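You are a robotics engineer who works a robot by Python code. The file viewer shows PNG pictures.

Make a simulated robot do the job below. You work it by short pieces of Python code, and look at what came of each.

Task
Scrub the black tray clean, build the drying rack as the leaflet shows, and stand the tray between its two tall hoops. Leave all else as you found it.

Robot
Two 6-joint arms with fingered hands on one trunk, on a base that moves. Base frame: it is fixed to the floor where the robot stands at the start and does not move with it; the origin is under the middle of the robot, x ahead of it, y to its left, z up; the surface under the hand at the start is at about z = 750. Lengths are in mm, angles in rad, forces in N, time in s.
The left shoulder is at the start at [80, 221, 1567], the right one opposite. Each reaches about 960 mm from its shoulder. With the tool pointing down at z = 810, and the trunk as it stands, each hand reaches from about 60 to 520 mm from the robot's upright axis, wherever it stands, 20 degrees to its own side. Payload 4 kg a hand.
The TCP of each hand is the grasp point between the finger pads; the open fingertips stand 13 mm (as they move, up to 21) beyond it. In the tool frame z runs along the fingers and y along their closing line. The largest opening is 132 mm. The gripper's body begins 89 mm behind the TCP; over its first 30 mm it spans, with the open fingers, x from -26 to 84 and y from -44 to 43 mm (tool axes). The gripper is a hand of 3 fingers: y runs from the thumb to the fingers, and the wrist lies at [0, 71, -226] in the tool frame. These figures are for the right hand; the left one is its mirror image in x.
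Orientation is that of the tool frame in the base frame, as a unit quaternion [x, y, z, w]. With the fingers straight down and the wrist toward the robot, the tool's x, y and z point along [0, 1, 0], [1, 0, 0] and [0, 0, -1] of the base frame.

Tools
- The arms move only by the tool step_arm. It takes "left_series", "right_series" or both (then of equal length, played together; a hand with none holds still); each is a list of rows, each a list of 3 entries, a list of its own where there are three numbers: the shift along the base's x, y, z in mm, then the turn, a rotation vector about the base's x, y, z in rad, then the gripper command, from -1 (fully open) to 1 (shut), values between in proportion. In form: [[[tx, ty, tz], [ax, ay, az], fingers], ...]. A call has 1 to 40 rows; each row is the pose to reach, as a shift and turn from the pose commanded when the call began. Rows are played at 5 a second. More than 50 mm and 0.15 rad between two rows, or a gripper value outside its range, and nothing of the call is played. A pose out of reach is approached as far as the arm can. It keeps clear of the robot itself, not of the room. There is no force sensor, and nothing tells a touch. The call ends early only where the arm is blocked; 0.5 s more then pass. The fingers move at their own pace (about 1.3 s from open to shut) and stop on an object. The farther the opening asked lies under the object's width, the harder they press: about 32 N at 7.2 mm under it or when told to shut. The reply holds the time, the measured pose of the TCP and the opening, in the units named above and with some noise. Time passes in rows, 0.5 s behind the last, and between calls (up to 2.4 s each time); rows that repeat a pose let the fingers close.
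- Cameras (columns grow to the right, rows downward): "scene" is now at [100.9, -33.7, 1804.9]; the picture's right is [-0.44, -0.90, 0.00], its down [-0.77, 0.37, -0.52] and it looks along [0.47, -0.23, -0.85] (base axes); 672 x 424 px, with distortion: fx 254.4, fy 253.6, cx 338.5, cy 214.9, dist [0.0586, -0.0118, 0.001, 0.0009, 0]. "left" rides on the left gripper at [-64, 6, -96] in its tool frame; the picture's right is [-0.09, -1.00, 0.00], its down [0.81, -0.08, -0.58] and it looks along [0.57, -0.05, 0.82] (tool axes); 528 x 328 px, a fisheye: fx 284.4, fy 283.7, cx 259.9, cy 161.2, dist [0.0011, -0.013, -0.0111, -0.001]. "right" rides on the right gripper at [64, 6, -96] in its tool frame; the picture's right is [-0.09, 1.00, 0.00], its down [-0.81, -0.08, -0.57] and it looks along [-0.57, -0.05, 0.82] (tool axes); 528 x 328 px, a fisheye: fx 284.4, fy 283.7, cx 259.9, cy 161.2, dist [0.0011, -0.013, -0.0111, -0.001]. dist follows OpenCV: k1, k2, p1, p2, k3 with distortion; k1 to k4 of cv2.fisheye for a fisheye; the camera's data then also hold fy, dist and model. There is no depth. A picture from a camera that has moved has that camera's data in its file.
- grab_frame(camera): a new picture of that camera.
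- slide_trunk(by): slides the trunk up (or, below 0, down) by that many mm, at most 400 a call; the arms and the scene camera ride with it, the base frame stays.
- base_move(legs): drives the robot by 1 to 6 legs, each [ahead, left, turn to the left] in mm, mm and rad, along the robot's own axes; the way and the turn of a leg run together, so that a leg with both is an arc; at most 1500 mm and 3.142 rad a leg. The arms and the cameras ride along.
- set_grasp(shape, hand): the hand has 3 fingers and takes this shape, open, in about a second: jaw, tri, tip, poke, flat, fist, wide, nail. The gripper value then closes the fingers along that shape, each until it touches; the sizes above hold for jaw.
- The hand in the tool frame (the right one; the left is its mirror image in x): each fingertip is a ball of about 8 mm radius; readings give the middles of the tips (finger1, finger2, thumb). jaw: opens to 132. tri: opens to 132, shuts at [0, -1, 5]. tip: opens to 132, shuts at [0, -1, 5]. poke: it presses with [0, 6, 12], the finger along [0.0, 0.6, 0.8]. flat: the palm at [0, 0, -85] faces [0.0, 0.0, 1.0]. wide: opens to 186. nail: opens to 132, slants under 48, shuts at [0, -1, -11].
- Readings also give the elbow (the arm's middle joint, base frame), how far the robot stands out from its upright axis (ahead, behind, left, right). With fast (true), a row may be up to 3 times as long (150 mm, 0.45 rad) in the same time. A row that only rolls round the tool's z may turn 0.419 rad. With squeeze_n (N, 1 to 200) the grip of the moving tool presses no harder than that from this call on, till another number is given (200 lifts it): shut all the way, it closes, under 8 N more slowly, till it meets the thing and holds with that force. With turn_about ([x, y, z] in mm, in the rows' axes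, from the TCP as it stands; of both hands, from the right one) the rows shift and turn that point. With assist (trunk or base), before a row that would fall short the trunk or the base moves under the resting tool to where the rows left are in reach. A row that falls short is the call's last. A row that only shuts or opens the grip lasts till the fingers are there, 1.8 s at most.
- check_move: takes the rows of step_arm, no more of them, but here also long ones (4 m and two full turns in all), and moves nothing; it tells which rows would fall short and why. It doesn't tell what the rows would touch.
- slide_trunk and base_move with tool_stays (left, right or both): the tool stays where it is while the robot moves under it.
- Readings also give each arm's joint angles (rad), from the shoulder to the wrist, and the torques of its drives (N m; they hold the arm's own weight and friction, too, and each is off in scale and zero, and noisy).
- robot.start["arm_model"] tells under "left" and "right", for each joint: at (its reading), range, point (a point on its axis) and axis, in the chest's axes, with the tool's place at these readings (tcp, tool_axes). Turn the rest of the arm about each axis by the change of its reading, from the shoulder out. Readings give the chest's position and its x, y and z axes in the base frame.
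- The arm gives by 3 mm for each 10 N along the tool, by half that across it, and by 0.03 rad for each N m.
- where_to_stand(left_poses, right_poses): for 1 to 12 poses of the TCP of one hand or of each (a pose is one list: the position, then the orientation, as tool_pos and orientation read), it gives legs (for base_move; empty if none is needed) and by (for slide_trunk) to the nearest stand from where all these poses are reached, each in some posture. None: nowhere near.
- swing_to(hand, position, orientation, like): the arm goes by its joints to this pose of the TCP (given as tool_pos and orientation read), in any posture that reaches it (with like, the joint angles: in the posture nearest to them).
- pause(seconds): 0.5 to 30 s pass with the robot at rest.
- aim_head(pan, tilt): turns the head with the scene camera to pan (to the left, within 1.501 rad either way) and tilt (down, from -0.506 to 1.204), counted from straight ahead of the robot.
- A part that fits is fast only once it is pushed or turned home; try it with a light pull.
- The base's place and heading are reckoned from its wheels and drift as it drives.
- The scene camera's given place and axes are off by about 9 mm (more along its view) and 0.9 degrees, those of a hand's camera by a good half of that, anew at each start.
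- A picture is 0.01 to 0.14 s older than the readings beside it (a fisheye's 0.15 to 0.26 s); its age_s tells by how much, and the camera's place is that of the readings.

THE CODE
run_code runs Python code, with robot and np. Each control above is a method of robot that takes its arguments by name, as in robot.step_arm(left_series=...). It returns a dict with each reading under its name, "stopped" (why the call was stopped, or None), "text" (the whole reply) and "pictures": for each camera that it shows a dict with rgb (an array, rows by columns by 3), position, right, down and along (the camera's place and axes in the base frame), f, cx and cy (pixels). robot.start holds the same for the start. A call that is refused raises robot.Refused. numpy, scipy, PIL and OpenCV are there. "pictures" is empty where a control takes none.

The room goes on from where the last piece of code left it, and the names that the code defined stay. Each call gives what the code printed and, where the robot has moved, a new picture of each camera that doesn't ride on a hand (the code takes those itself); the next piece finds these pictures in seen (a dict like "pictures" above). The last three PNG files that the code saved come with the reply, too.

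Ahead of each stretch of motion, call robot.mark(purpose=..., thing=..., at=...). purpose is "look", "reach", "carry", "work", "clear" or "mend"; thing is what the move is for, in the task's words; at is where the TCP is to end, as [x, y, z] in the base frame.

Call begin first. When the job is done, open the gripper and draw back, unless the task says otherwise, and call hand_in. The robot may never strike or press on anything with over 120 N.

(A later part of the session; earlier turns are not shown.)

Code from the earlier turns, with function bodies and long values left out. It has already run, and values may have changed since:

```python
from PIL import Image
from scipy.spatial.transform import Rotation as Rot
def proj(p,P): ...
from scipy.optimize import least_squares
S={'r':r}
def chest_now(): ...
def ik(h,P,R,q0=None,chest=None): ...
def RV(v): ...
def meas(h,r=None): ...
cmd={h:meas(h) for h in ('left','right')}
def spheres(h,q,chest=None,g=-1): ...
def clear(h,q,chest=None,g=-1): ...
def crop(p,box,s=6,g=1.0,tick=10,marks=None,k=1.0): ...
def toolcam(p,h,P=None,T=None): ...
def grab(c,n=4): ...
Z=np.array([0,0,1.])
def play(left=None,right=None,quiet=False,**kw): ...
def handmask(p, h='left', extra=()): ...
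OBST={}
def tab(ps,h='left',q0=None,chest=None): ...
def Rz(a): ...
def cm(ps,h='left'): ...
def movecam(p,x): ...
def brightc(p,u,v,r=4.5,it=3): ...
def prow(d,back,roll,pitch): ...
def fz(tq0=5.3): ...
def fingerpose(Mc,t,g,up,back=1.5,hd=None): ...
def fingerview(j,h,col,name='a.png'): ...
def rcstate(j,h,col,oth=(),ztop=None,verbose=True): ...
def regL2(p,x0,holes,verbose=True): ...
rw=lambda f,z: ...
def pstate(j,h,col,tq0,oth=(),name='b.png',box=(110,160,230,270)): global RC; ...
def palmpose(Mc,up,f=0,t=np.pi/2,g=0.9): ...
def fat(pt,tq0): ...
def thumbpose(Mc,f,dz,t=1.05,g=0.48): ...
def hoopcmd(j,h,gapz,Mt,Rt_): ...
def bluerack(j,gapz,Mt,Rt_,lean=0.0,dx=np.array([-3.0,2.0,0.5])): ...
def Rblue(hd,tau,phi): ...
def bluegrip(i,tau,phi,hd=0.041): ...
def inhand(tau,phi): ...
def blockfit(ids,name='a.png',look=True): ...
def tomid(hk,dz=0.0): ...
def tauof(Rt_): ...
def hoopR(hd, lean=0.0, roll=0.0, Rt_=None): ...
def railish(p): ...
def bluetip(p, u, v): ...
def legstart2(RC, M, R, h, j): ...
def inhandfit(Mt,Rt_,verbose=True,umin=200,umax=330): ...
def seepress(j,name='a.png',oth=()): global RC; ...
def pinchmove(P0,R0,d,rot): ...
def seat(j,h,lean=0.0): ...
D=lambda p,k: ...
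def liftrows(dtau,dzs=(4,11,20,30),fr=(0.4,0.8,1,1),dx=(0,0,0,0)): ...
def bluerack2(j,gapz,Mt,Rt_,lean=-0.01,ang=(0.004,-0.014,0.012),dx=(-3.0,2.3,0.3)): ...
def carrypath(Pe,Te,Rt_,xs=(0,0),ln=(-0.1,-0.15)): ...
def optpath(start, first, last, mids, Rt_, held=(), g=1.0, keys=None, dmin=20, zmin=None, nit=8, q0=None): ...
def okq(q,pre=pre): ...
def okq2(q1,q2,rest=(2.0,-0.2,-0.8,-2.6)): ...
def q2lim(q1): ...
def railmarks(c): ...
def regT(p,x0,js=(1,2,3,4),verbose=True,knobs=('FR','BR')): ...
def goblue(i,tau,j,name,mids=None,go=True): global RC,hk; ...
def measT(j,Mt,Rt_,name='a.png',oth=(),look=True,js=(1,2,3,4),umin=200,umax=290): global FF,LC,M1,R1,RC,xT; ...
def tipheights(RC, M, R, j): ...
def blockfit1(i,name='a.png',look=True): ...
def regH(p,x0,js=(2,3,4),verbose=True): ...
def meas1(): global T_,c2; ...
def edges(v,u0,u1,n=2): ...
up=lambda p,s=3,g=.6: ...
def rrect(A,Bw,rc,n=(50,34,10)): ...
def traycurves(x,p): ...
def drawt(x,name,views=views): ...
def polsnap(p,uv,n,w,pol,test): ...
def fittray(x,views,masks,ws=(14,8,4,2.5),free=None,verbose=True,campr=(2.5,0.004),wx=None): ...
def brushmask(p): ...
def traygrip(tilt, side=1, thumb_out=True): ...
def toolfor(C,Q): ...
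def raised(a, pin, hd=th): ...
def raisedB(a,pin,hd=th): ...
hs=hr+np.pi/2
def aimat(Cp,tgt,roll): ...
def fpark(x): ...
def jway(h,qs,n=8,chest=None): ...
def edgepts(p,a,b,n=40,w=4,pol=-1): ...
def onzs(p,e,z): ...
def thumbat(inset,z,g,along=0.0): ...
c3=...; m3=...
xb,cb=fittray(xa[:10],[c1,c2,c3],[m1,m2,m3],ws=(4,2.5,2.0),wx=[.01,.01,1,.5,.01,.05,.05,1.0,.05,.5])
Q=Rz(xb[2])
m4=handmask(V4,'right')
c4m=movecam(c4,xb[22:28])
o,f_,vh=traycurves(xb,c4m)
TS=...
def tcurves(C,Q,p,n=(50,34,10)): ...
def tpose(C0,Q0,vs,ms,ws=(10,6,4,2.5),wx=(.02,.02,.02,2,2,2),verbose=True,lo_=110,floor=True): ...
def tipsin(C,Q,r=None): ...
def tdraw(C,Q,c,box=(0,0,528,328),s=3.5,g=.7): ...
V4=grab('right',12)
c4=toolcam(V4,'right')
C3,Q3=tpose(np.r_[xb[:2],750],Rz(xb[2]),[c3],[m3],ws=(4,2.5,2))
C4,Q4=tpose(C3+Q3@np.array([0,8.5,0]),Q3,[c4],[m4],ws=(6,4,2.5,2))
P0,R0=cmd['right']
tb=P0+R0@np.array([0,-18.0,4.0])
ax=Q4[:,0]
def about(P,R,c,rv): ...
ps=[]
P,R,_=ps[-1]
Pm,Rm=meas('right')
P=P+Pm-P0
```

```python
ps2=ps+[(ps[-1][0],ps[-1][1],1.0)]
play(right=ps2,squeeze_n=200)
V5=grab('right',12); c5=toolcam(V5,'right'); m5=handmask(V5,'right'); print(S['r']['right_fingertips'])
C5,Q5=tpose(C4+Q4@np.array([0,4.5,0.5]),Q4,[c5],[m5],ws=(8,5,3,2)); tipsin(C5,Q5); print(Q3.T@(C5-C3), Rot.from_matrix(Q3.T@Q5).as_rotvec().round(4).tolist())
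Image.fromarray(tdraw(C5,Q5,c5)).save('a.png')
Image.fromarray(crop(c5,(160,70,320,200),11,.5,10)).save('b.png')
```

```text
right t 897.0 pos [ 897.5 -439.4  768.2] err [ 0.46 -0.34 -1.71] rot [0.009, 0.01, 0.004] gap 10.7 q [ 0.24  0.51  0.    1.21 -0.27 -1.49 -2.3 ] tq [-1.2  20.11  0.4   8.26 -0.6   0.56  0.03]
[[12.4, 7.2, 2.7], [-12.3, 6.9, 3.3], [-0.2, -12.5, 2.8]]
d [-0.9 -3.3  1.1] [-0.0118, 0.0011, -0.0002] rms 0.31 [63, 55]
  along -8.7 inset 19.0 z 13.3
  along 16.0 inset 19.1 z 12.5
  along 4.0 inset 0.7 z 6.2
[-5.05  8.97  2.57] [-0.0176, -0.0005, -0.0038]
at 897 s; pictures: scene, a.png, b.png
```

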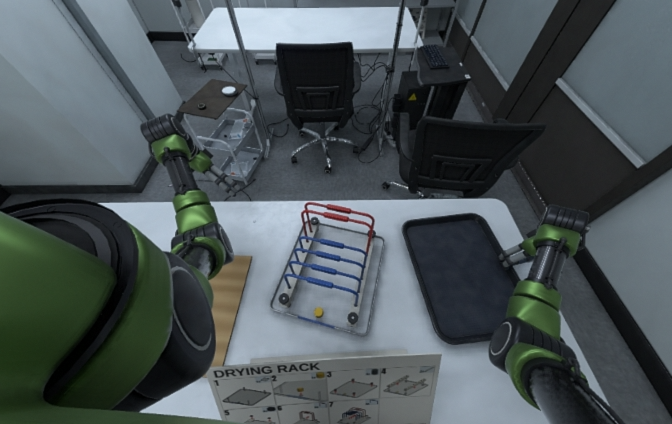

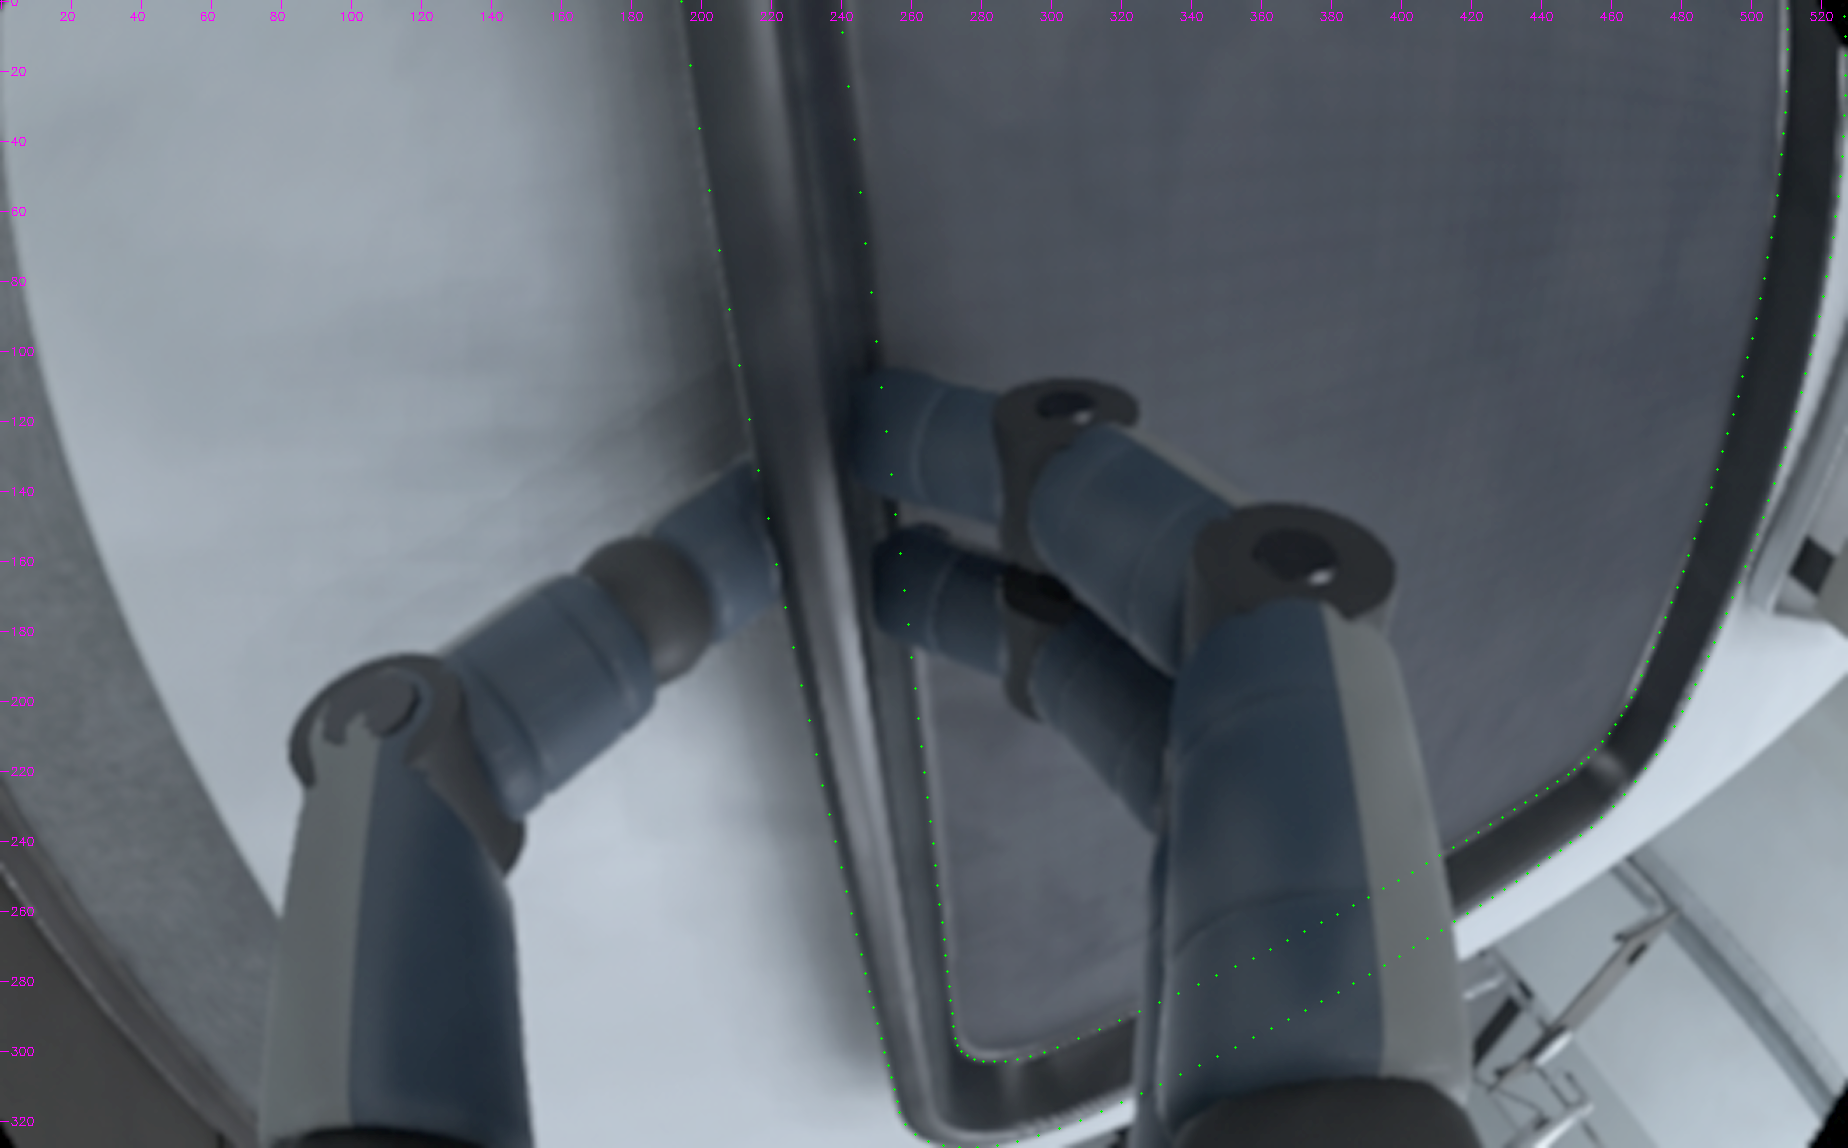

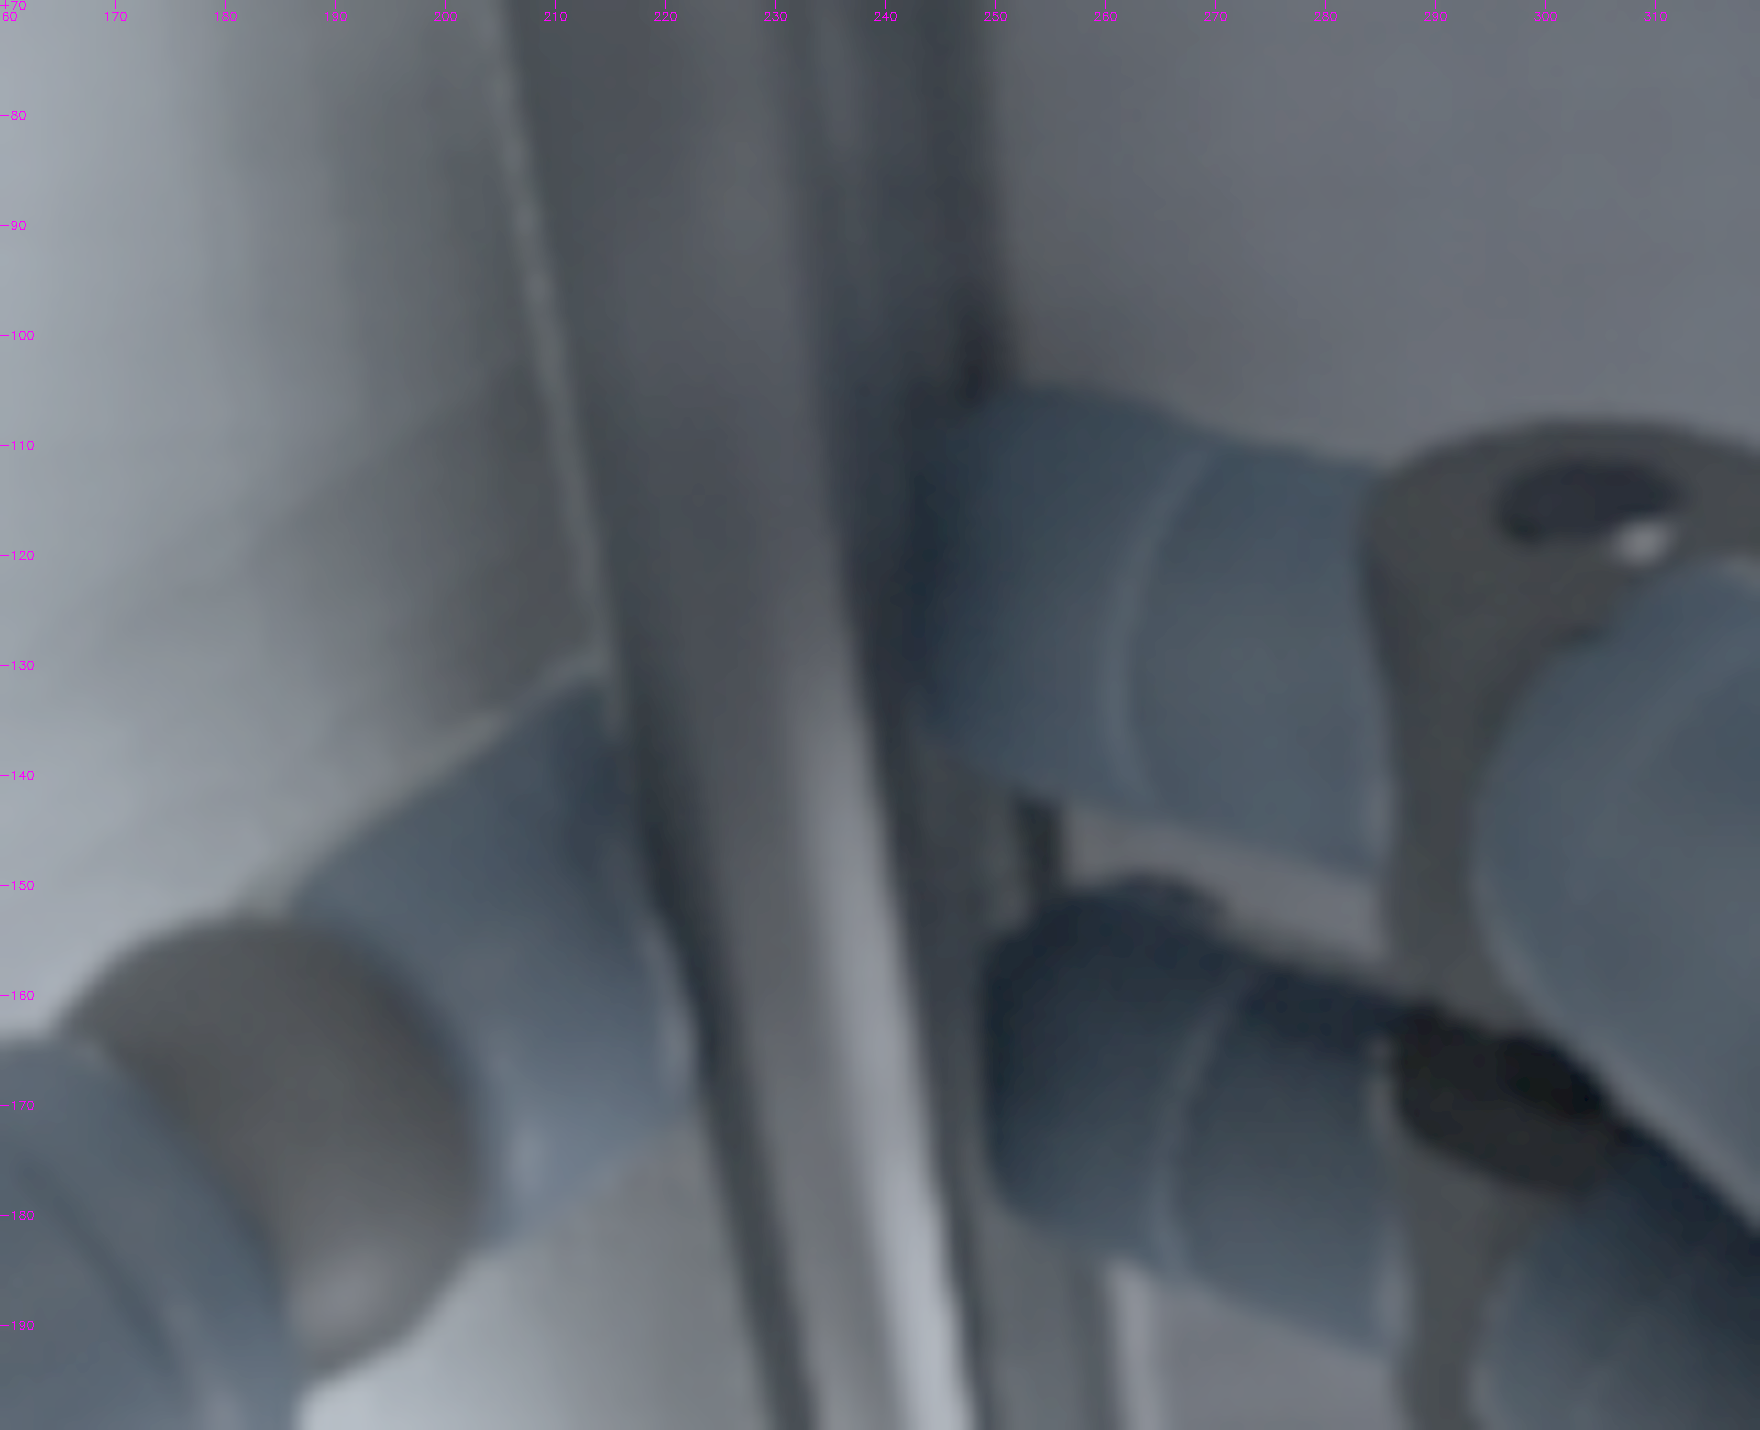

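```python
P5,R5=meas('right'); Pc,Rc=cmd['right']
pin_t=np.array([0,-2.7,2.9])                    # middle between the tips, tool frame
PIN=Q5.T@(P5+R5@pin_t-C5); print('pinch in tray',PIN, 'tilt',np.arctan2((Q5.T@R5)[1,2],-(Q5.T@R5)[2,2]))
HW=TS['Bw']+TS['rb']; prof=np.array([[HW-16,0],[HW,15.8],[HW,19.5],[HW-2.5,20.8]])
def relR(tilt): return traygrip(tilt,-1)[1]
def tool_at(pin,a,hd,tilt):
    R=Rz(hd)@RV([-a,0,0])@relR(tilt); return np.array(pin,float)-R@pin_t,R
def tray_at(pin,a,hd): Q=Rz(hd)@RV([-a,0,0]); return np.array(pin,float)-Q@PIN,Q
def rollpin(avals,a0,pin0,hd):
    # pinch point for a tray that rolls over its left edge without sliding
    out=[]; pin=np.array(pin0,float); a=a0
    for an in avals:
        for b in np.linspace(a,an,21)[1:]:
            C,Q=tray_at(pin,a,hd); pts=C+np.c_[np.zeros(len(prof)),prof]@Q.T; k=pts[:,2].argmin(); pv=pts[k]
            pin=pv+RV(-Q[:,0]*(b-a))@(pin-pv); a=b
        out.append(pin.copy())
    return out
hd5=np.arctan2(Q5[1,0],Q5[0,0]); a5=-Rot.from_matrix(Rz(hd5).T@Q5).as_rotvec()[0]; pin5=P5+R5@pin_t; print(hd5,a5,pin5)
C,Q=tray_at(pin5,a5,hd5); print('lowest',(C+np.c_[np.zeros(4),prof]@Q.T)[:,2])
av=np.linspace(a5,np.pi/2,9)[1:]; pins=rollpin(av,a5,pin5,hd5)
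rackpts=np.vstack([OBST[k] for k in OBST])
def armrack(q,ch=None):
    s=spheres('right',q,ch,1); return int((np.linalg.norm(s[:,None,:3]-rackpts[None],axis=2).min(1)-s[:,3]).min())
for tl in (0.35,0.5,0.66):
    print('tilt',tl); q=np.array(S['r']['right_joint angles'])
    for a,pn in zip(av,pins):
        t=min(tl,0.35+(a-a5)); P,R=tool_at(pn,a,hd5,t); q,e=ik('right',P,R,q)
        print(' ',round(a,2),np.round(pn).astype(int),np.round(q[[0,1,3,4,5,6]],2),round(e,1),'leaf',int(clear('right',q,None,1)['leaf']),'rack',armrack(q))
```

```text
pinch in tray [   3.76 -141.38    9.58] tilt 0.35733333124073957
0.212709680652306 0.01698534486951925 [ 897.81 -440.95  764.57]
lowest [750.29 765.81 769.51 770.85]
tilt 0.35
  0.21 [ 896 -433  818] [ 0.17  0.43  1.48 -0.44 -1.55 -2.29] 0.0 leaf 60 rack 260
  0.41 [ 892 -416  868] [ 0.06  0.37  1.69 -0.63 -1.6  -2.28] 0.0 leaf 34 rack 241
  0.6 [ 887 -389  914] [-0.07  0.32  1.84 -0.84 -1.63 -2.28] 0.0 leaf 9 rack 219
  0.79 [ 879 -354  955] [-0.22  0.28  1.94 -1.08 -1.64 -2.26] 0.0 leaf -14 rack 185
  0.99 [ 870 -311  991] [-0.39  0.26  1.99 -1.33 -1.65 -2.24] 0.0 leaf -33 rack 152
  1.18 [ 859 -263 1019] [-0.56  0.24  1.97 -1.59 -1.66 -2.21] 0.0 leaf -52 rack 112
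  1.38 [ 848 -210 1036] [-0.72  0.23  1.89 -1.83 -1.69 -2.16] 0.0 leaf -56 rack 82
  1.57 [ 836 -155 1043] [-0.86  0.24  1.76 -2.05 -1.75 -2.11] 0.0 leaf -57 rack 62
tilt 0.5
  0.21 [ 896 -433  818] [ 0.22  0.5   1.39 -0.31 -1.61 -2.32] 0.0 leaf 74 rack 275
  0.41 [ 892 -416  868] [ 0.12  0.43  1.63 -0.49 -1.68 -2.32] 0.0 leaf 52 rack 252
  0.6 [ 887 -389  914] [-0.    0.38  1.82 -0.7  -1.71 -2.32] 0.0 leaf 24 rack 230
  0.79 [ 879 -354  955] [-0.16  0.33  1.94 -0.93 -1.73 -2.32] 0.0 leaf -4 rack 203
  0.99 [ 870 -311  991] [-0.34  0.3   2.01 -1.19 -1.73 -2.31] 0.0 leaf -31 rack 165
  1.18 [ 859 -263 1019] [-0.52  0.28  2.02 -1.46 -1.73 -2.28] 0.0 leaf -48 rack 130
  1.38 [ 848 -210 1036] [-0.7   0.27  1.95 -1.71 -1.74 -2.23] 0.0 leaf -51 rack 102
  1.57 [ 836 -155 1043] [-0.85  0.27  1.82 -1.93 -1.78 -2.17] 0.0 leaf -54 rack 82
tilt 0.66
  0.21 [ 896 -433  818] [ 0.23  0.51  1.36 -0.27 -1.62 -2.33] 0.0 leaf 79 rack 280
  0.41 [ 892 -416  868] [ 0.18  0.49  1.55 -0.35 -1.74 -2.34] 0.0 leaf 68 rack 267
  0.6 [ 887 -389  914] [ 0.06  0.43  1.77 -0.55 -1.8  -2.35] 0.0 leaf 42 rack 241
  0.79 [ 879 -354  955] [-0.09  0.39  1.92 -0.78 -1.82 -2.36] 0.0 leaf 11 rack 216
  0.99 [ 870 -311  991] [-0.27  0.36  2.02 -1.04 -1.83 -2.37] 0.0 leaf -21 rack 184
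  1.18 [ 859 -263 1019] [-0.47  0.33  2.05 -1.32 -1.81 -2.35] 0.0 leaf -52 rack 142
  1.38 [ 848 -210 1036] [-0.66  0.31  2.01 -1.58 -1.81 -2.3 ] 0.0 leaf -53 rack 108
  1.57 [ 836 -155 1043] [-0.83  0.31  1.89 -1.81 -1.83 -2.24] 0.0 leaf -50 rack 85
at 897 s; pictures: none, as the robot has not moved
```

```python
def chz(z):
    c,Rc_=chest_now(); return np.r_[c[:2],z],Rc_
av=np.r_[0.1,0.2,0.3,0.4,0.5,0.6,0.8,1.0,1.2,1.4,np.pi/2]; pins=rollpin(av,a5,pin5,hd5)
for tl in (0.36,0.55):
  for z in (1300,1450,1500,1540,1580):
    print('tilt',tl,'trunk',z); q=np.array(S['r']['right_joint angles']); ch=chz(z); row=[]
    for a,pn in zip(av[::-1],pins[::-1]):
        t=min(tl,0.36+(a-a5)*.5); P,R=tool_at(pn,a,hd5,t); 
        if not row: q=np.array([-0.86,0.24,0,1.5,-2.0,-1.75,-2.11])
        q,e=ik('right',P,R,q,ch)
        row.append('%.1f:e%.0f el%.2f w%.2f/%.2f L%d'%(a,e,q[3],q[4],q[5],clear('right',q,ch,1)['leaf']))
    print('   ',' | '.join(row[::-1]))
```

```text
tilt 0.36 trunk 1300
    0.1:e0 el1.33 w-0.33/-1.52 L73 | 0.2:e0 el1.46 w-0.42/-1.55 L63 | 0.3:e0 el1.58 w-0.51/-1.59 L49 | 0.4:e0 el1.68 w-0.61/-1.61 L36 | 0.5:e0 el1.77 w-0.72/-1.63 L23 | 0.6:e0 el1.84 w-0.83/-1.64 L10 | 0.8:e0 el1.95 w-1.08/-1.65 L-14 | 1.0:e0 el1.99 w-1.34/-1.66 L-34 | 1.2:e0 el1.97 w-1.60/-1.67 L-52 | 1.4:e0 el1.88 w-1.85/-1.70 L-55 | 1.6:e0 el1.76 w-2.04/-1.75 L-57
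tilt 0.36 trunk 1450
    0.1:e0 el0.78 w-0.38/-1.06 L142 | 0.2:e0 el1.02 w-0.46/-1.16 L112 | 0.3:e0 el1.20 w-0.55/-1.22 L92 | 0.4:e0 el1.34 w-0.64/-1.27 L79 | 0.5:e0 el1.45 w-0.75/-1.32 L67 | 0.6:e0 el1.54 w-0.85/-1.36 L54 | 0.8:e0 el1.66 w-1.09/-1.45 L31 | 1.0:e0 el1.71 w-1.32/-1.55 L9 | 1.2:e0 el1.67 w-1.56/-1.67 L0 | 1.4:e0 el1.55 w-1.77/-1.80 L-8 | 1.6:e0 el1.38 w-1.94/-1.92 L-16
tilt 0.36 trunk 1500
    0.1:e2 el0.21 w-0.51/-0.74 L229 | 0.2:e0 el0.76 w-0.51/-0.98 L163 | 0.3:e0 el1.00 w-0.59/-1.08 L133 | 0.4:e0 el1.17 w-0.68/-1.15 L112 | 0.5:e0 el1.30 w-0.78/-1.21 L96 | 0.6:e0 el1.40 w-0.88/-1.27 L82 | 0.8:e0 el1.53 w-1.11/-1.38 L56 | 1.0:e0 el1.58 w-1.33/-1.52 L40 | 1.2:e0 el1.53 w-1.54/-1.67 L32 | 1.4:e0 el1.40 w-1.74/-1.83 L25 | 1.6:e0 el1.20 w-1.88/-1.98 L20
tilt 0.36 trunk 1540
    0.1:e23 el0.21 w-0.58/-0.63 L228 | 0.2:e0 el0.29 w-0.65/-0.74 L223 | 0.3:e0 el0.78 w-0.65/-0.95 L168 | 0.4:e0 el1.00 w-0.72/-1.05 L141 | 0.5:e0 el1.15 w-0.82/-1.12 L120 | 0.6:e0 el1.26 w-0.92/-1.19 L103 | 0.8:e0 el1.40 w-1.13/-1.33 L80 | 1.0:e0 el1.45 w-1.34/-1.49 L66 | 1.2:e0 el1.40 w-1.53/-1.67 L60 | 1.4:e0 el1.25 w-1.70/-1.85 L54 | 1.6:e3 el1.04 w-1.82/-2.00 L51
tilt 0.36 trunk 1580
    0.1:e46 el0.21 w-0.67/-0.54 L231 | 0.2:e22 el0.21 w-0.76/-0.61 L234 | 0.3:e0 el0.33 w-0.81/-0.74 L222 | 0.4:e0 el0.76 w-0.80/-0.93 L172 | 0.5:e0 el0.96 w-0.87/-1.03 L147 | 0.6:e0 el1.10 w-0.97/-1.11 L129 | 0.8:e0 el1.25 w-1.16/-1.28 L106 | 1.0:e0 el1.31 w-1.35/-1.46 L94 | 1.2:e0 el1.25 w-1.52/-1.66 L89 | 1.4:e0 el1.07 w-1.66/-1.87 L85 | 1.6:e9 el0.86 w-1.75/-2.00 L85
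tilt 0.55 trunk 1300
    0.1:e0 el1.30 w-0.30/-1.53 L77 | 0.2:e0 el1.41 w-0.34/-1.59 L71 | 0.3:e0 el1.51 w-0.39/-1.65 L65 | 0.4:e0 el1.60 w-0.44/-1.70 L59 | 0.5:e0 el1.71 w-0.54/-1.72 L44 | 0.6:e0 el1.80 w-0.65/-1.74 L29 | 0.8:e0 el1.94 w-0.90/-1.76 L0 | 1.0:e0 el2.02 w-1.16/-1.76 L-30 | 1.2:e0 el2.03 w-1.44/-1.76 L-52 | 1.4:e0 el1.96 w-1.70/-1.76 L-49 | 1.6:e0 el1.85 w-1.90/-1.79 L-52
tilt 0.55 trunk 1450
    0.1:e0 el0.73 w-0.34/-1.06 L152 | 0.2:e0 el0.95 w-0.37/-1.17 L127 | 0.3:e0 el1.12 w-0.41/-1.26 L110 | 0.4:e0 el1.27 w-0.45/-1.33 L96 | 0.5:e0 el1.41 w-0.55/-1.38 L82 | 0.6:e0 el1.53 w-0.65/-1.42 L72 | 0.8:e0 el1.69 w-0.88/-1.50 L48 | 1.0:e0 el1.78 w-1.12/-1.58 L27 | 1.2:e0 el1.77 w-1.37/-1.68 L13 | 1.4:e0 el1.68 w-1.61/-1.80 L5 | 1.6:e0 el1.53 w-1.78/-1.91 L-2
tilt 0.55 trunk 1500
    0.1:e6 el0.21 w-0.45/-0.74 L233 | 0.2:e0 el0.66 w-0.41/-0.98 L185 | 0.3:e0 el0.91 w-0.44/-1.10 L155 | 0.4:e0 el1.09 w-0.47/-1.19 L136 | 0.5:e0 el1.26 w-0.57/-1.26 L117 | 0.6:e0 el1.39 w-0.67/-1.31 L101 | 0.8:e0 el1.57 w-0.89/-1.41 L76 | 1.0:e0 el1.66 w-1.13/-1.52 L55 | 1.2:e0 el1.65 w-1.36/-1.66 L45 | 1.4:e0 el1.54 w-1.57/-1.80 L38 | 1.6:e0 el1.37 w-1.73/-1.93 L31
tilt 0.55 trunk 1540
    0.1:e26 el0.21 w-0.52/-0.63 L231 | 0.2:e6 el0.21 w-0.54/-0.71 L241 | 0.3:e0 el0.66 w-0.48/-0.94 L198 | 0.4:e0 el0.91 w-0.50/-1.07 L171 | 0.5:e0 el1.11 w-0.59/-1.15 L146 | 0.6:e0 el1.26 w-0.69/-1.21 L127 | 0.8:e0 el1.45 w-0.91/-1.34 L98 | 1.0:e0 el1.55 w-1.13/-1.47 L81 | 1.2:e0 el1.54 w-1.35/-1.63 L72 | 1.4:e0 el1.42 w-1.54/-1.80 L66 | 1.6:e0 el1.23 w-1.68/-1.95 L60
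tilt 0.55 trunk 1580
    0.1:e49 el0.21 w-0.60/-0.54 L234 | 0.2:e28 el0.21 w-0.62/-0.61 L243 | 0.3:e7 el0.21 w-0.63/-0.68 L251 | 0.4:e0 el0.65 w-0.56/-0.91 L207 | 0.5:e0 el0.93 w-0.64/-1.03 L174 | 0.6:e0 el1.10 w-0.73/-1.12 L152 | 0.8:e0 el1.32 w-0.94/-1.26 L123 | 1.0:e0 el1.42 w-1.15/-1.42 L107 | 1.2:e0 el1.41 w-1.35/-1.61 L99 | 1.4:e0 el1.27 w-1.52/-1.80 L94 | 1.6:e0 el1.05 w-1.62/-1.96 L92
at 897 s; pictures: none, as the robot has not moved
```

```python
ch=chz(1580)
for tl in (0.36,0.55,0.66):
    print('tilt',tl); q=np.array([-0.86,0.24,0,1.2,-1.7,-1.9,-2.11])
    for pn,hd in [((836,-155,1043),hd5),((836,-155,1100),hd5+.05),((845,-165,1200),hd5+.2),((860,-150,1290),hd5+.45),((885,-40,1305),hd5+.85),((909.5,96,1300),hs),((909.5,96,1200),hs),((909.5,96,1096),hs),((903,63,1300),hs),((903,63,1096),hs)]:
        P,R=tool_at(pn,np.pi/2,hd,tl); q,e=ik('right',P,R,q,ch)
        print(' ',pn,round(hd,2),np.round(q[[0,1,3,4,5,6]],2),round(e,1),'leaf',int(clear('right',q,ch,1)['leaf']),'rack',armrack(q,ch))
```

```text
tilt 0.36
  (836, -155, 1043) 0.21 [-0.85  0.3   0.86 -1.75 -2.   -1.26] 9.3 leaf 85 rack 75
  (836, -155, 1100) 0.26 [-0.87  0.21  1.15 -1.85 -1.96 -1.47] 0.0 leaf 91 rack 114
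  (845, -165, 1200) 0.41 [-0.86  0.07  1.62 -1.93 -1.7  -1.74] 0.0 leaf 118 rack 210
  (860, -150, 1290) 0.66 [-0.87  0.01  1.96 -1.87 -1.4  -1.93] 0.0 leaf 150 rack 299
  (885, -40, 1305) 1.06 [-1.02  0.01  2.01 -1.77 -1.16 -1.92] 0.0 leaf 159 rack 290
  (909.5, 96, 1300) 1.38 [-1.14  0.12  1.85 -1.72 -0.99 -1.84] 0.0 leaf 156 rack 278
  (909.5, 96, 1200) 1.38 [-1.14  0.08  1.61 -1.89 -1.06 -1.51] 0.0 leaf 125 rack 179
  (909.5, 96, 1096) 1.38 [-1.14  0.13  1.25 -2.04 -1.18 -1.19] 0.0 leaf 81 rack 80
  (903, 63, 1300) 1.38 [-1.09  0.05  1.94 -1.7  -0.95 -1.85] 0.0 leaf 157 rack 278
  (903, 63, 1096) 1.38 [-1.09  0.04  1.35 -2.05 -1.13 -1.18] 0.0 leaf 75 rack 80
tilt 0.55
  (836, -155, 1043) 0.21 [-0.84  0.26  1.05 -1.62 -1.96 -1.34] 0.0 leaf 92 rack 96
  (836, -155, 1100) 0.26 [-0.85  0.17  1.33 -1.7  -1.9  -1.55] 0.0 leaf 102 rack 146
  (845, -165, 1200) 0.41 [-0.84  0.08  1.74 -1.76 -1.69 -1.84] 0.0 leaf 132 rack 233
  (860, -150, 1290) 0.66 [-0.86  0.05  2.05 -1.66 -1.44 -2.09] 0.0 leaf 164 rack 309
  (885, -40, 1305) 1.06 [-1.    0.06  2.09 -1.52 -1.22 -2.13] 0.0 leaf 172 rack 301
  (909.5, 96, 1300) 1.38 [-1.12  0.17  1.93 -1.43 -1.05 -2.1 ] 0.0 leaf 171 rack 290
  (909.5, 96, 1200) 1.38 [-1.12  0.1   1.72 -1.6  -1.03 -1.77] 0.0 leaf 137 rack 191
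  (909.5, 96, 1096) 1.38 [-1.12  0.1   1.41 -1.77 -1.07 -1.42] 0.0 leaf 107 rack 92
  (903, 63, 1300) 1.38 [-1.08  0.1   2.02 -1.39 -1.02 -2.13] 0.0 leaf 171 rack 290
  (903, 63, 1096) 1.38 [-1.08  0.02  1.5  -1.77 -1.02 -1.43] 0.0 leaf 106 rack 92
tilt 0.66
  (836, -155, 1043) 0.21 [-0.83  0.22  1.18 -1.55 -1.92 -1.4 ] 0.0 leaf 96 rack 111
  (836, -155, 1100) 0.26 [-0.83  0.16  1.43 -1.61 -1.88 -1.6 ] 0.0 leaf 109 rack 151
  (845, -165, 1200) 0.41 [-0.82  0.09  1.81 -1.65 -1.7  -1.9 ] 0.0 leaf 140 rack 238
  (860, -150, 1290) 0.66 [-0.84  0.08  2.09 -1.55 -1.47 -2.17] 0.0 leaf 170 rack 316
  (885, -40, 1305) 1.06 [-0.98  0.1   2.12 -1.39 -1.27 -2.24] 0.0 leaf 174 rack 308
  (909.5, 96, 1300) 1.38 [-1.11  0.21  1.96 -1.28 -1.11 -2.23] 0.0 leaf 171 rack 297
  (909.5, 96, 1200) 1.38 [-1.11  0.12  1.77 -1.43 -1.05 -1.91] 0.0 leaf 145 rack 198
  (909.5, 96, 1096) 1.38 [-1.11  0.11  1.48 -1.61 -1.03 -1.56] 0.0 leaf 113 rack 95
  (903, 63, 1300) 1.38 [-1.06  0.14  2.05 -1.24 -1.08 -2.26] 0.0 leaf 172 rack 297
  (903, 63, 1096) 1.38 [-1.06  0.03  1.57 -1.6  -0.99 -1.58] 0.0 leaf 116 rack 95
at 897 s; pictures: none, as the robot has not moved
```

```python
Rrel0=Q5.T@R5; t0=np.arctan2(Rrel0[1,2],-Rrel0[2,2]); offP=P5-Pc
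def relR(tilt): return RV([tilt-t0,0,0])@Rrel0
print(np.round(relR(0.55),3)); 
wt=np.array([.4,.8,1,1,1,1,1,1,.8,.4]); av=a5+(0.5-a5)*np.cumsum(wt)/wt.sum(); pins=rollpin(av,a5,pin5,hd5)
ps=[]
for k,(a,pn) in enumerate(zip(av,pins)):
    tl=t0+(0.56-t0)*(a-a5)/(0.5-a5); P,R=tool_at(pn,a,hd5,tl); f=max(0,1-(k+1)/4)
    ps.append((P-offP,RV(Rot.from_matrix(Rc@R5.T).as_rotvec()*f)@R,1.0))
tab(ps,'right'); t=cm(ps,'right'); print(t)
if t.startswith('every'):
    robot.mark(purpose='carry',thing='black tray',at=[905.0,96.0,1098.0])
    play(right=ps)
    V6=grab('right',12); c6=toolcam(V6,'right'); m6=handmask(V6,'right'); print(S['r']['right_fingertips'])
    Cp,Qp=tray_at(pins[-1],av[-1],hd5)
    C6,Q6=tpose(Cp,Qp,[c6],[m6],ws=(8,5,3,2)); tipsin(C6,Q6)
    Image.fromarray(tdraw(C6,Q6,c6)).save('a.png')
```

```text
[[-1.   -0.   -0.01]
 [-0.01  0.85  0.52]
 [ 0.01  0.52 -0.85]]
1 [ 897 -439  776] 3.36 [ 0.24  0.5   1.24 -0.28 -1.49 -2.3 ] 79
2 [ 897 -437  789] 3.36 [ 0.23  0.49  1.29 -0.3  -1.52 -2.3 ] 76
3 [ 896 -435  805] 3.36 [ 0.21  0.48  1.36 -0.33 -1.56 -2.31] 73
4 [ 895 -432  820] 3.36 [ 0.2   0.47  1.42 -0.36 -1.59 -2.31] 69
5 [ 895 -427  835] 3.36 [ 0.18  0.46  1.48 -0.39 -1.62 -2.32] 66
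6 [ 893 -422  850] 3.36 [ 0.16  0.45  1.54 -0.42 -1.65 -2.32] 62
7 [ 892 -416  865] 3.36 [ 0.14  0.44  1.59 -0.46 -1.68 -2.32] 57
8 [ 891 -410  879] 3.36 [ 0.12  0.44  1.65 -0.49 -1.7  -2.33] 52
9 [ 889 -404  891] 3.36 [ 0.1   0.43  1.69 -0.52 -1.72 -2.33] 48
10 [ 889 -401  896] 3.36 [ 0.09  0.43  1.71 -0.54 -1.73 -2.34] 46
every row is in reach
right t 899.8 pos [ 889.4 -400.8  893.5] err [ 0.65 -0.06 -2.6 ] rot [0.003, 0.003, -0.002] gap 8.8 q [ 0.08  0.43  0.    1.71 -0.54 -1.74 -2.33] tq [-1.25 17.32  0.38  8.29 -0.85  0.78 -0.01]
[[12.6, 6.4, 3.5], [-12.8, 6.4, 3.4], [0.1, -8.2, 0.9]]
d [17.7 -3.2  0.1] [0.0067, 0.0349, 0.0808] rms 0.51 [50, 26]
  along -37.1 inset 24.3 z 13.0
  along -11.8 inset 22.3 z 13.8
  along -25.6 inset 9.6 z 7.8
at 900 s; pictures: scene, a.png
```

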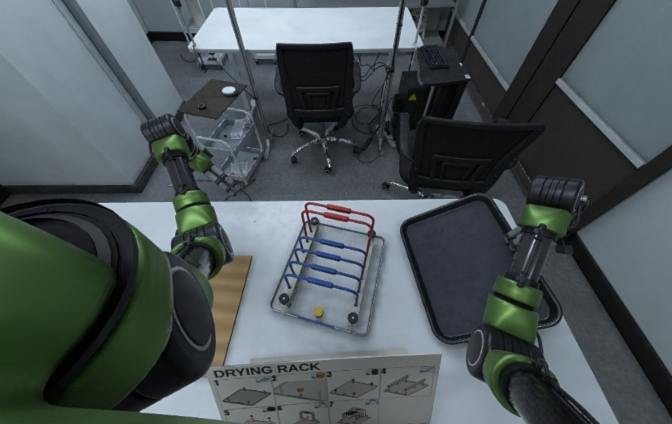

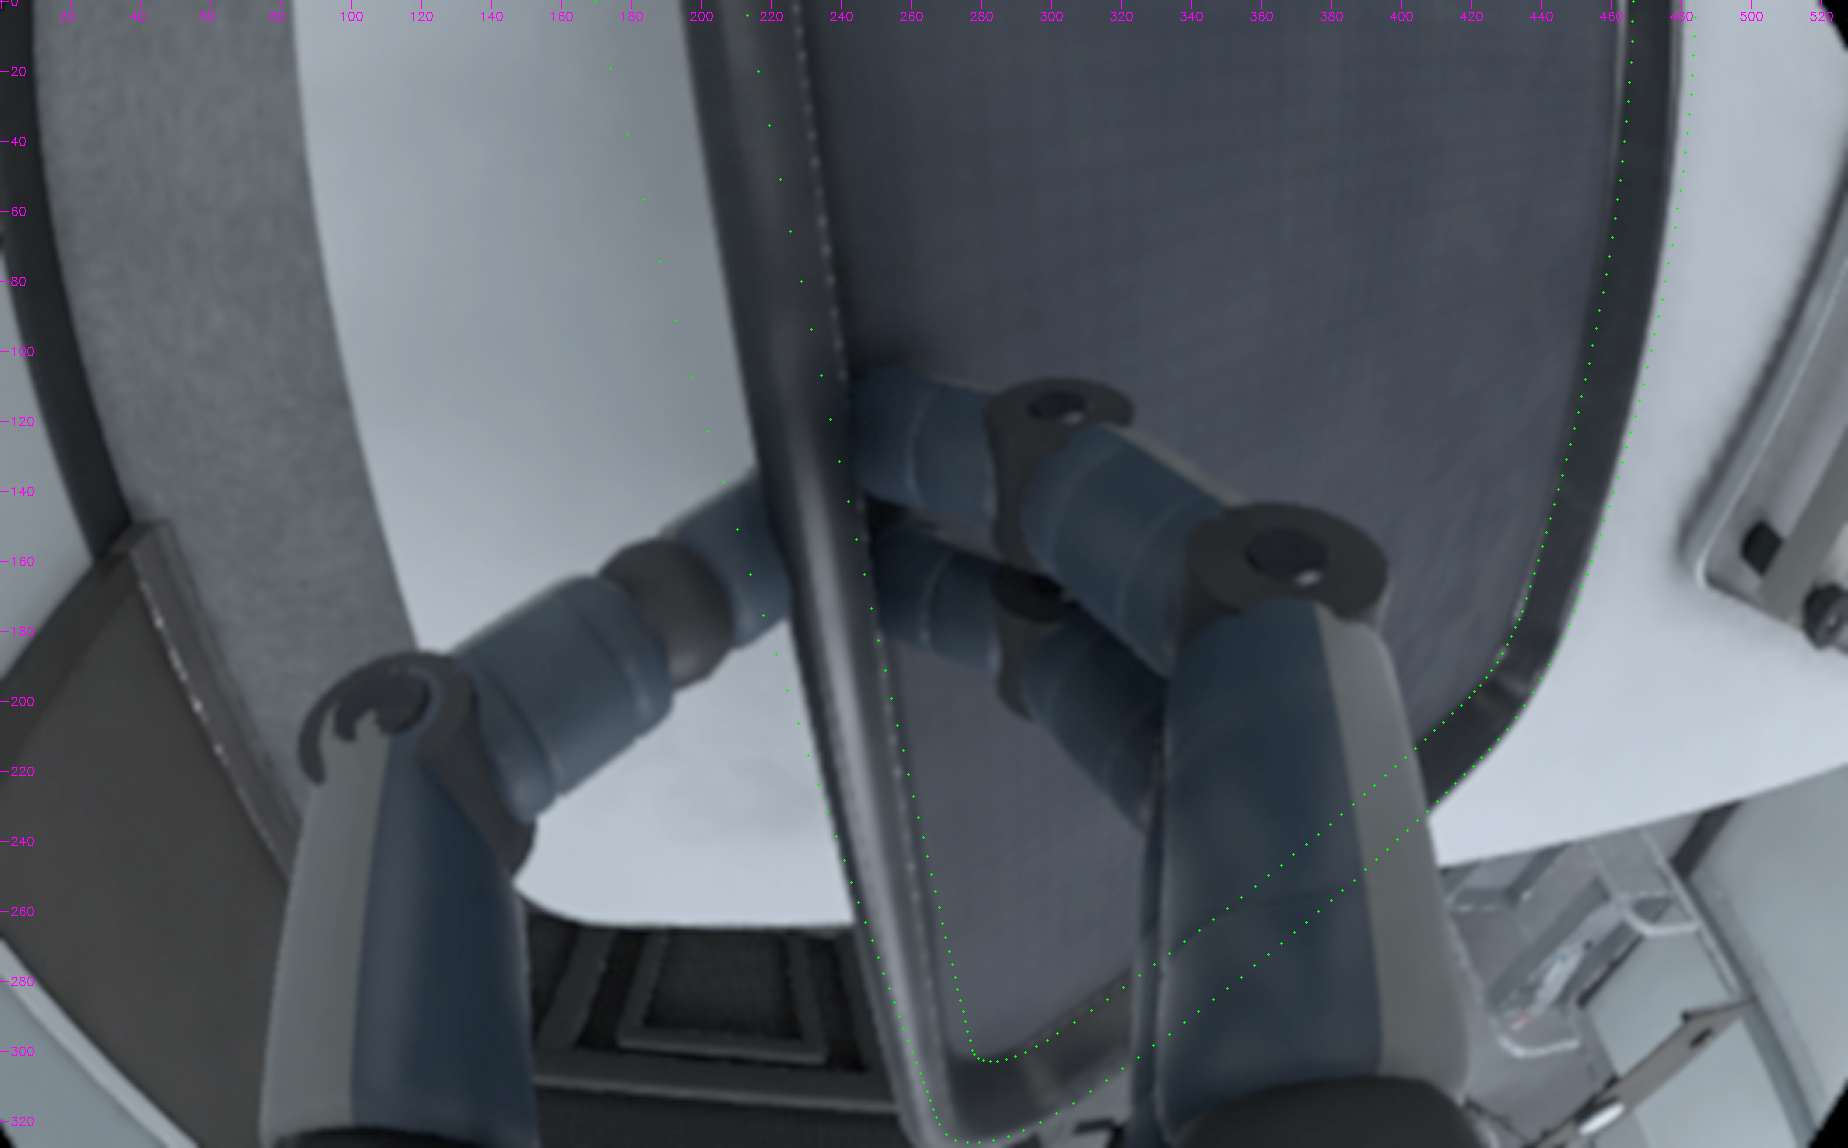

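```python
def tpose2(pin0,Q0,vs,ms,ws=(10,6,4,2.5),wx=(.3,.15,.15,2,10,10),verbose=True,lo_=125,floor=True,hi=25):
    # tray pose, turned about the pinch point
    x=np.zeros(6)
    def pose(x): Q=Q0@RV(x[3:6]); return pin0+Q0@x[:3]-Q@PIN,Q
    for w in ws:
        obs=[]
        for k,c in enumerate(vs):
            C,Q=pose(x); o,f_,vh=tcurves(C,Q,c,(90,50,12))
            for ci,Cv in enumerate((o,f_)):
                uv=proj(c,Cv); t=np.roll(uv,-1,0)-np.roll(uv,1,0); t/=np.linalg.norm(t,axis=1)[:,None]+1e-9; n=np.c_[t[:,1],-t[:,0]]; rad=Cv-C; rad-=np.outer(rad@Q[:,2],Q[:,2]); n*=np.sign((n*(proj(c,Cv+0.01*rad)-uv)).sum(1))[:,None]
                if ci==0: e,ok=polsnap(c,uv,n,w,1,lambda a,b,g:(a<lo_)&(b>a+hi)&(g>7))
                elif w<=4 and floor: e,ok=polsnap(c,uv,n,w,-1,lambda a,b,g:(a<lo_)&(a>b+8)&(g>3)); ok&=vh>0.25
                else: continue
                i=np.round(e).astype(int); ok&=~ms[k][i[:,1].clip(0,ms[k].shape[0]-1),i[:,0].clip(0,ms[k].shape[1]-1)]; obs.append((k,ci,e[ok],n[ok],ok))
        def f(x):
            cv=[tcurves(*pose(x),c,(90,50,12)) for c in vs]
            return np.r_[np.concatenate([((proj(vs[k],cv[k][ci][ok])-e)*n).sum(1) for k,ci,e,n,ok in obs if ok.any()]),x*np.array(wx)]
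        s=least_squares(f,x,loss='soft_l1',f_scale=0.4,x_scale='jac',max_nfev=40); x=s.x
    if verbose: print('d',np.round(x[:3],1),np.round(x[3:],4).tolist(),'rms',round(float(np.sqrt(np.mean(s.fun**2))),2),[int(o[4].sum()) for o in obs])
    return pose(x)
def tstate(C,Q):
    P,R=meas('right'); hd=np.arctan2(Q[1,0],Q[0,0]); Rr=Q.T@R; a=np.arctan2(Q[:,2]@Rz(hd)[:,1],Q[2,2])
    low=[(C+Q@np.r_[s*(TS['A']-TS['rc']),prof[k]])[2] for s in (1,-1) for k in (0,1)]
    print('heading %.3f a %.3f pitch %.3f tilt %.3f'%(hd,a,np.arcsin(Q[2,0]),np.arctan2(Rr[1,2],-Rr[2,2])),'pinch in tray',np.round(Q.T@(P+R@pin_t-C),1),'low',np.round(low,1)); return hd,a
P,R=meas('right'); Qp=R@relR(0.56).T; pn=P+R@pin_t
Image.fromarray(tdraw(pn-Qp@PIN,Qp,c6)).save('b.png')
C6,Q6=tpose2(pn+Qp@np.array([0,-1.5,1.5]),Qp,[c6],[m6],ws=(12,8,5,3,2),wx=(1,.15,.15,2,30,30)); tipsin(C6,Q6); tstate(C6,Q6)
Image.fromarray(tdraw(C6,Q6,c6)).save('a.png')
```

```text
d [ 0.3 -0.6  2.8] [-0.0243, 0.0054, 0.0458] rms 0.73 [109, 74]
  along -8.7 inset 20.5 z 9.8
  along 16.7 inset 19.4 z 9.9
  along 3.3 inset 6.4 z 3.9
heading 0.248 a 0.521 pitch -0.029 tilt 0.584 pinch in tray [   3.6 -139.2    5.3] low [744.9 750.6 754.2 759.9]
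at 900 s; pictures: b.png, a.png
```

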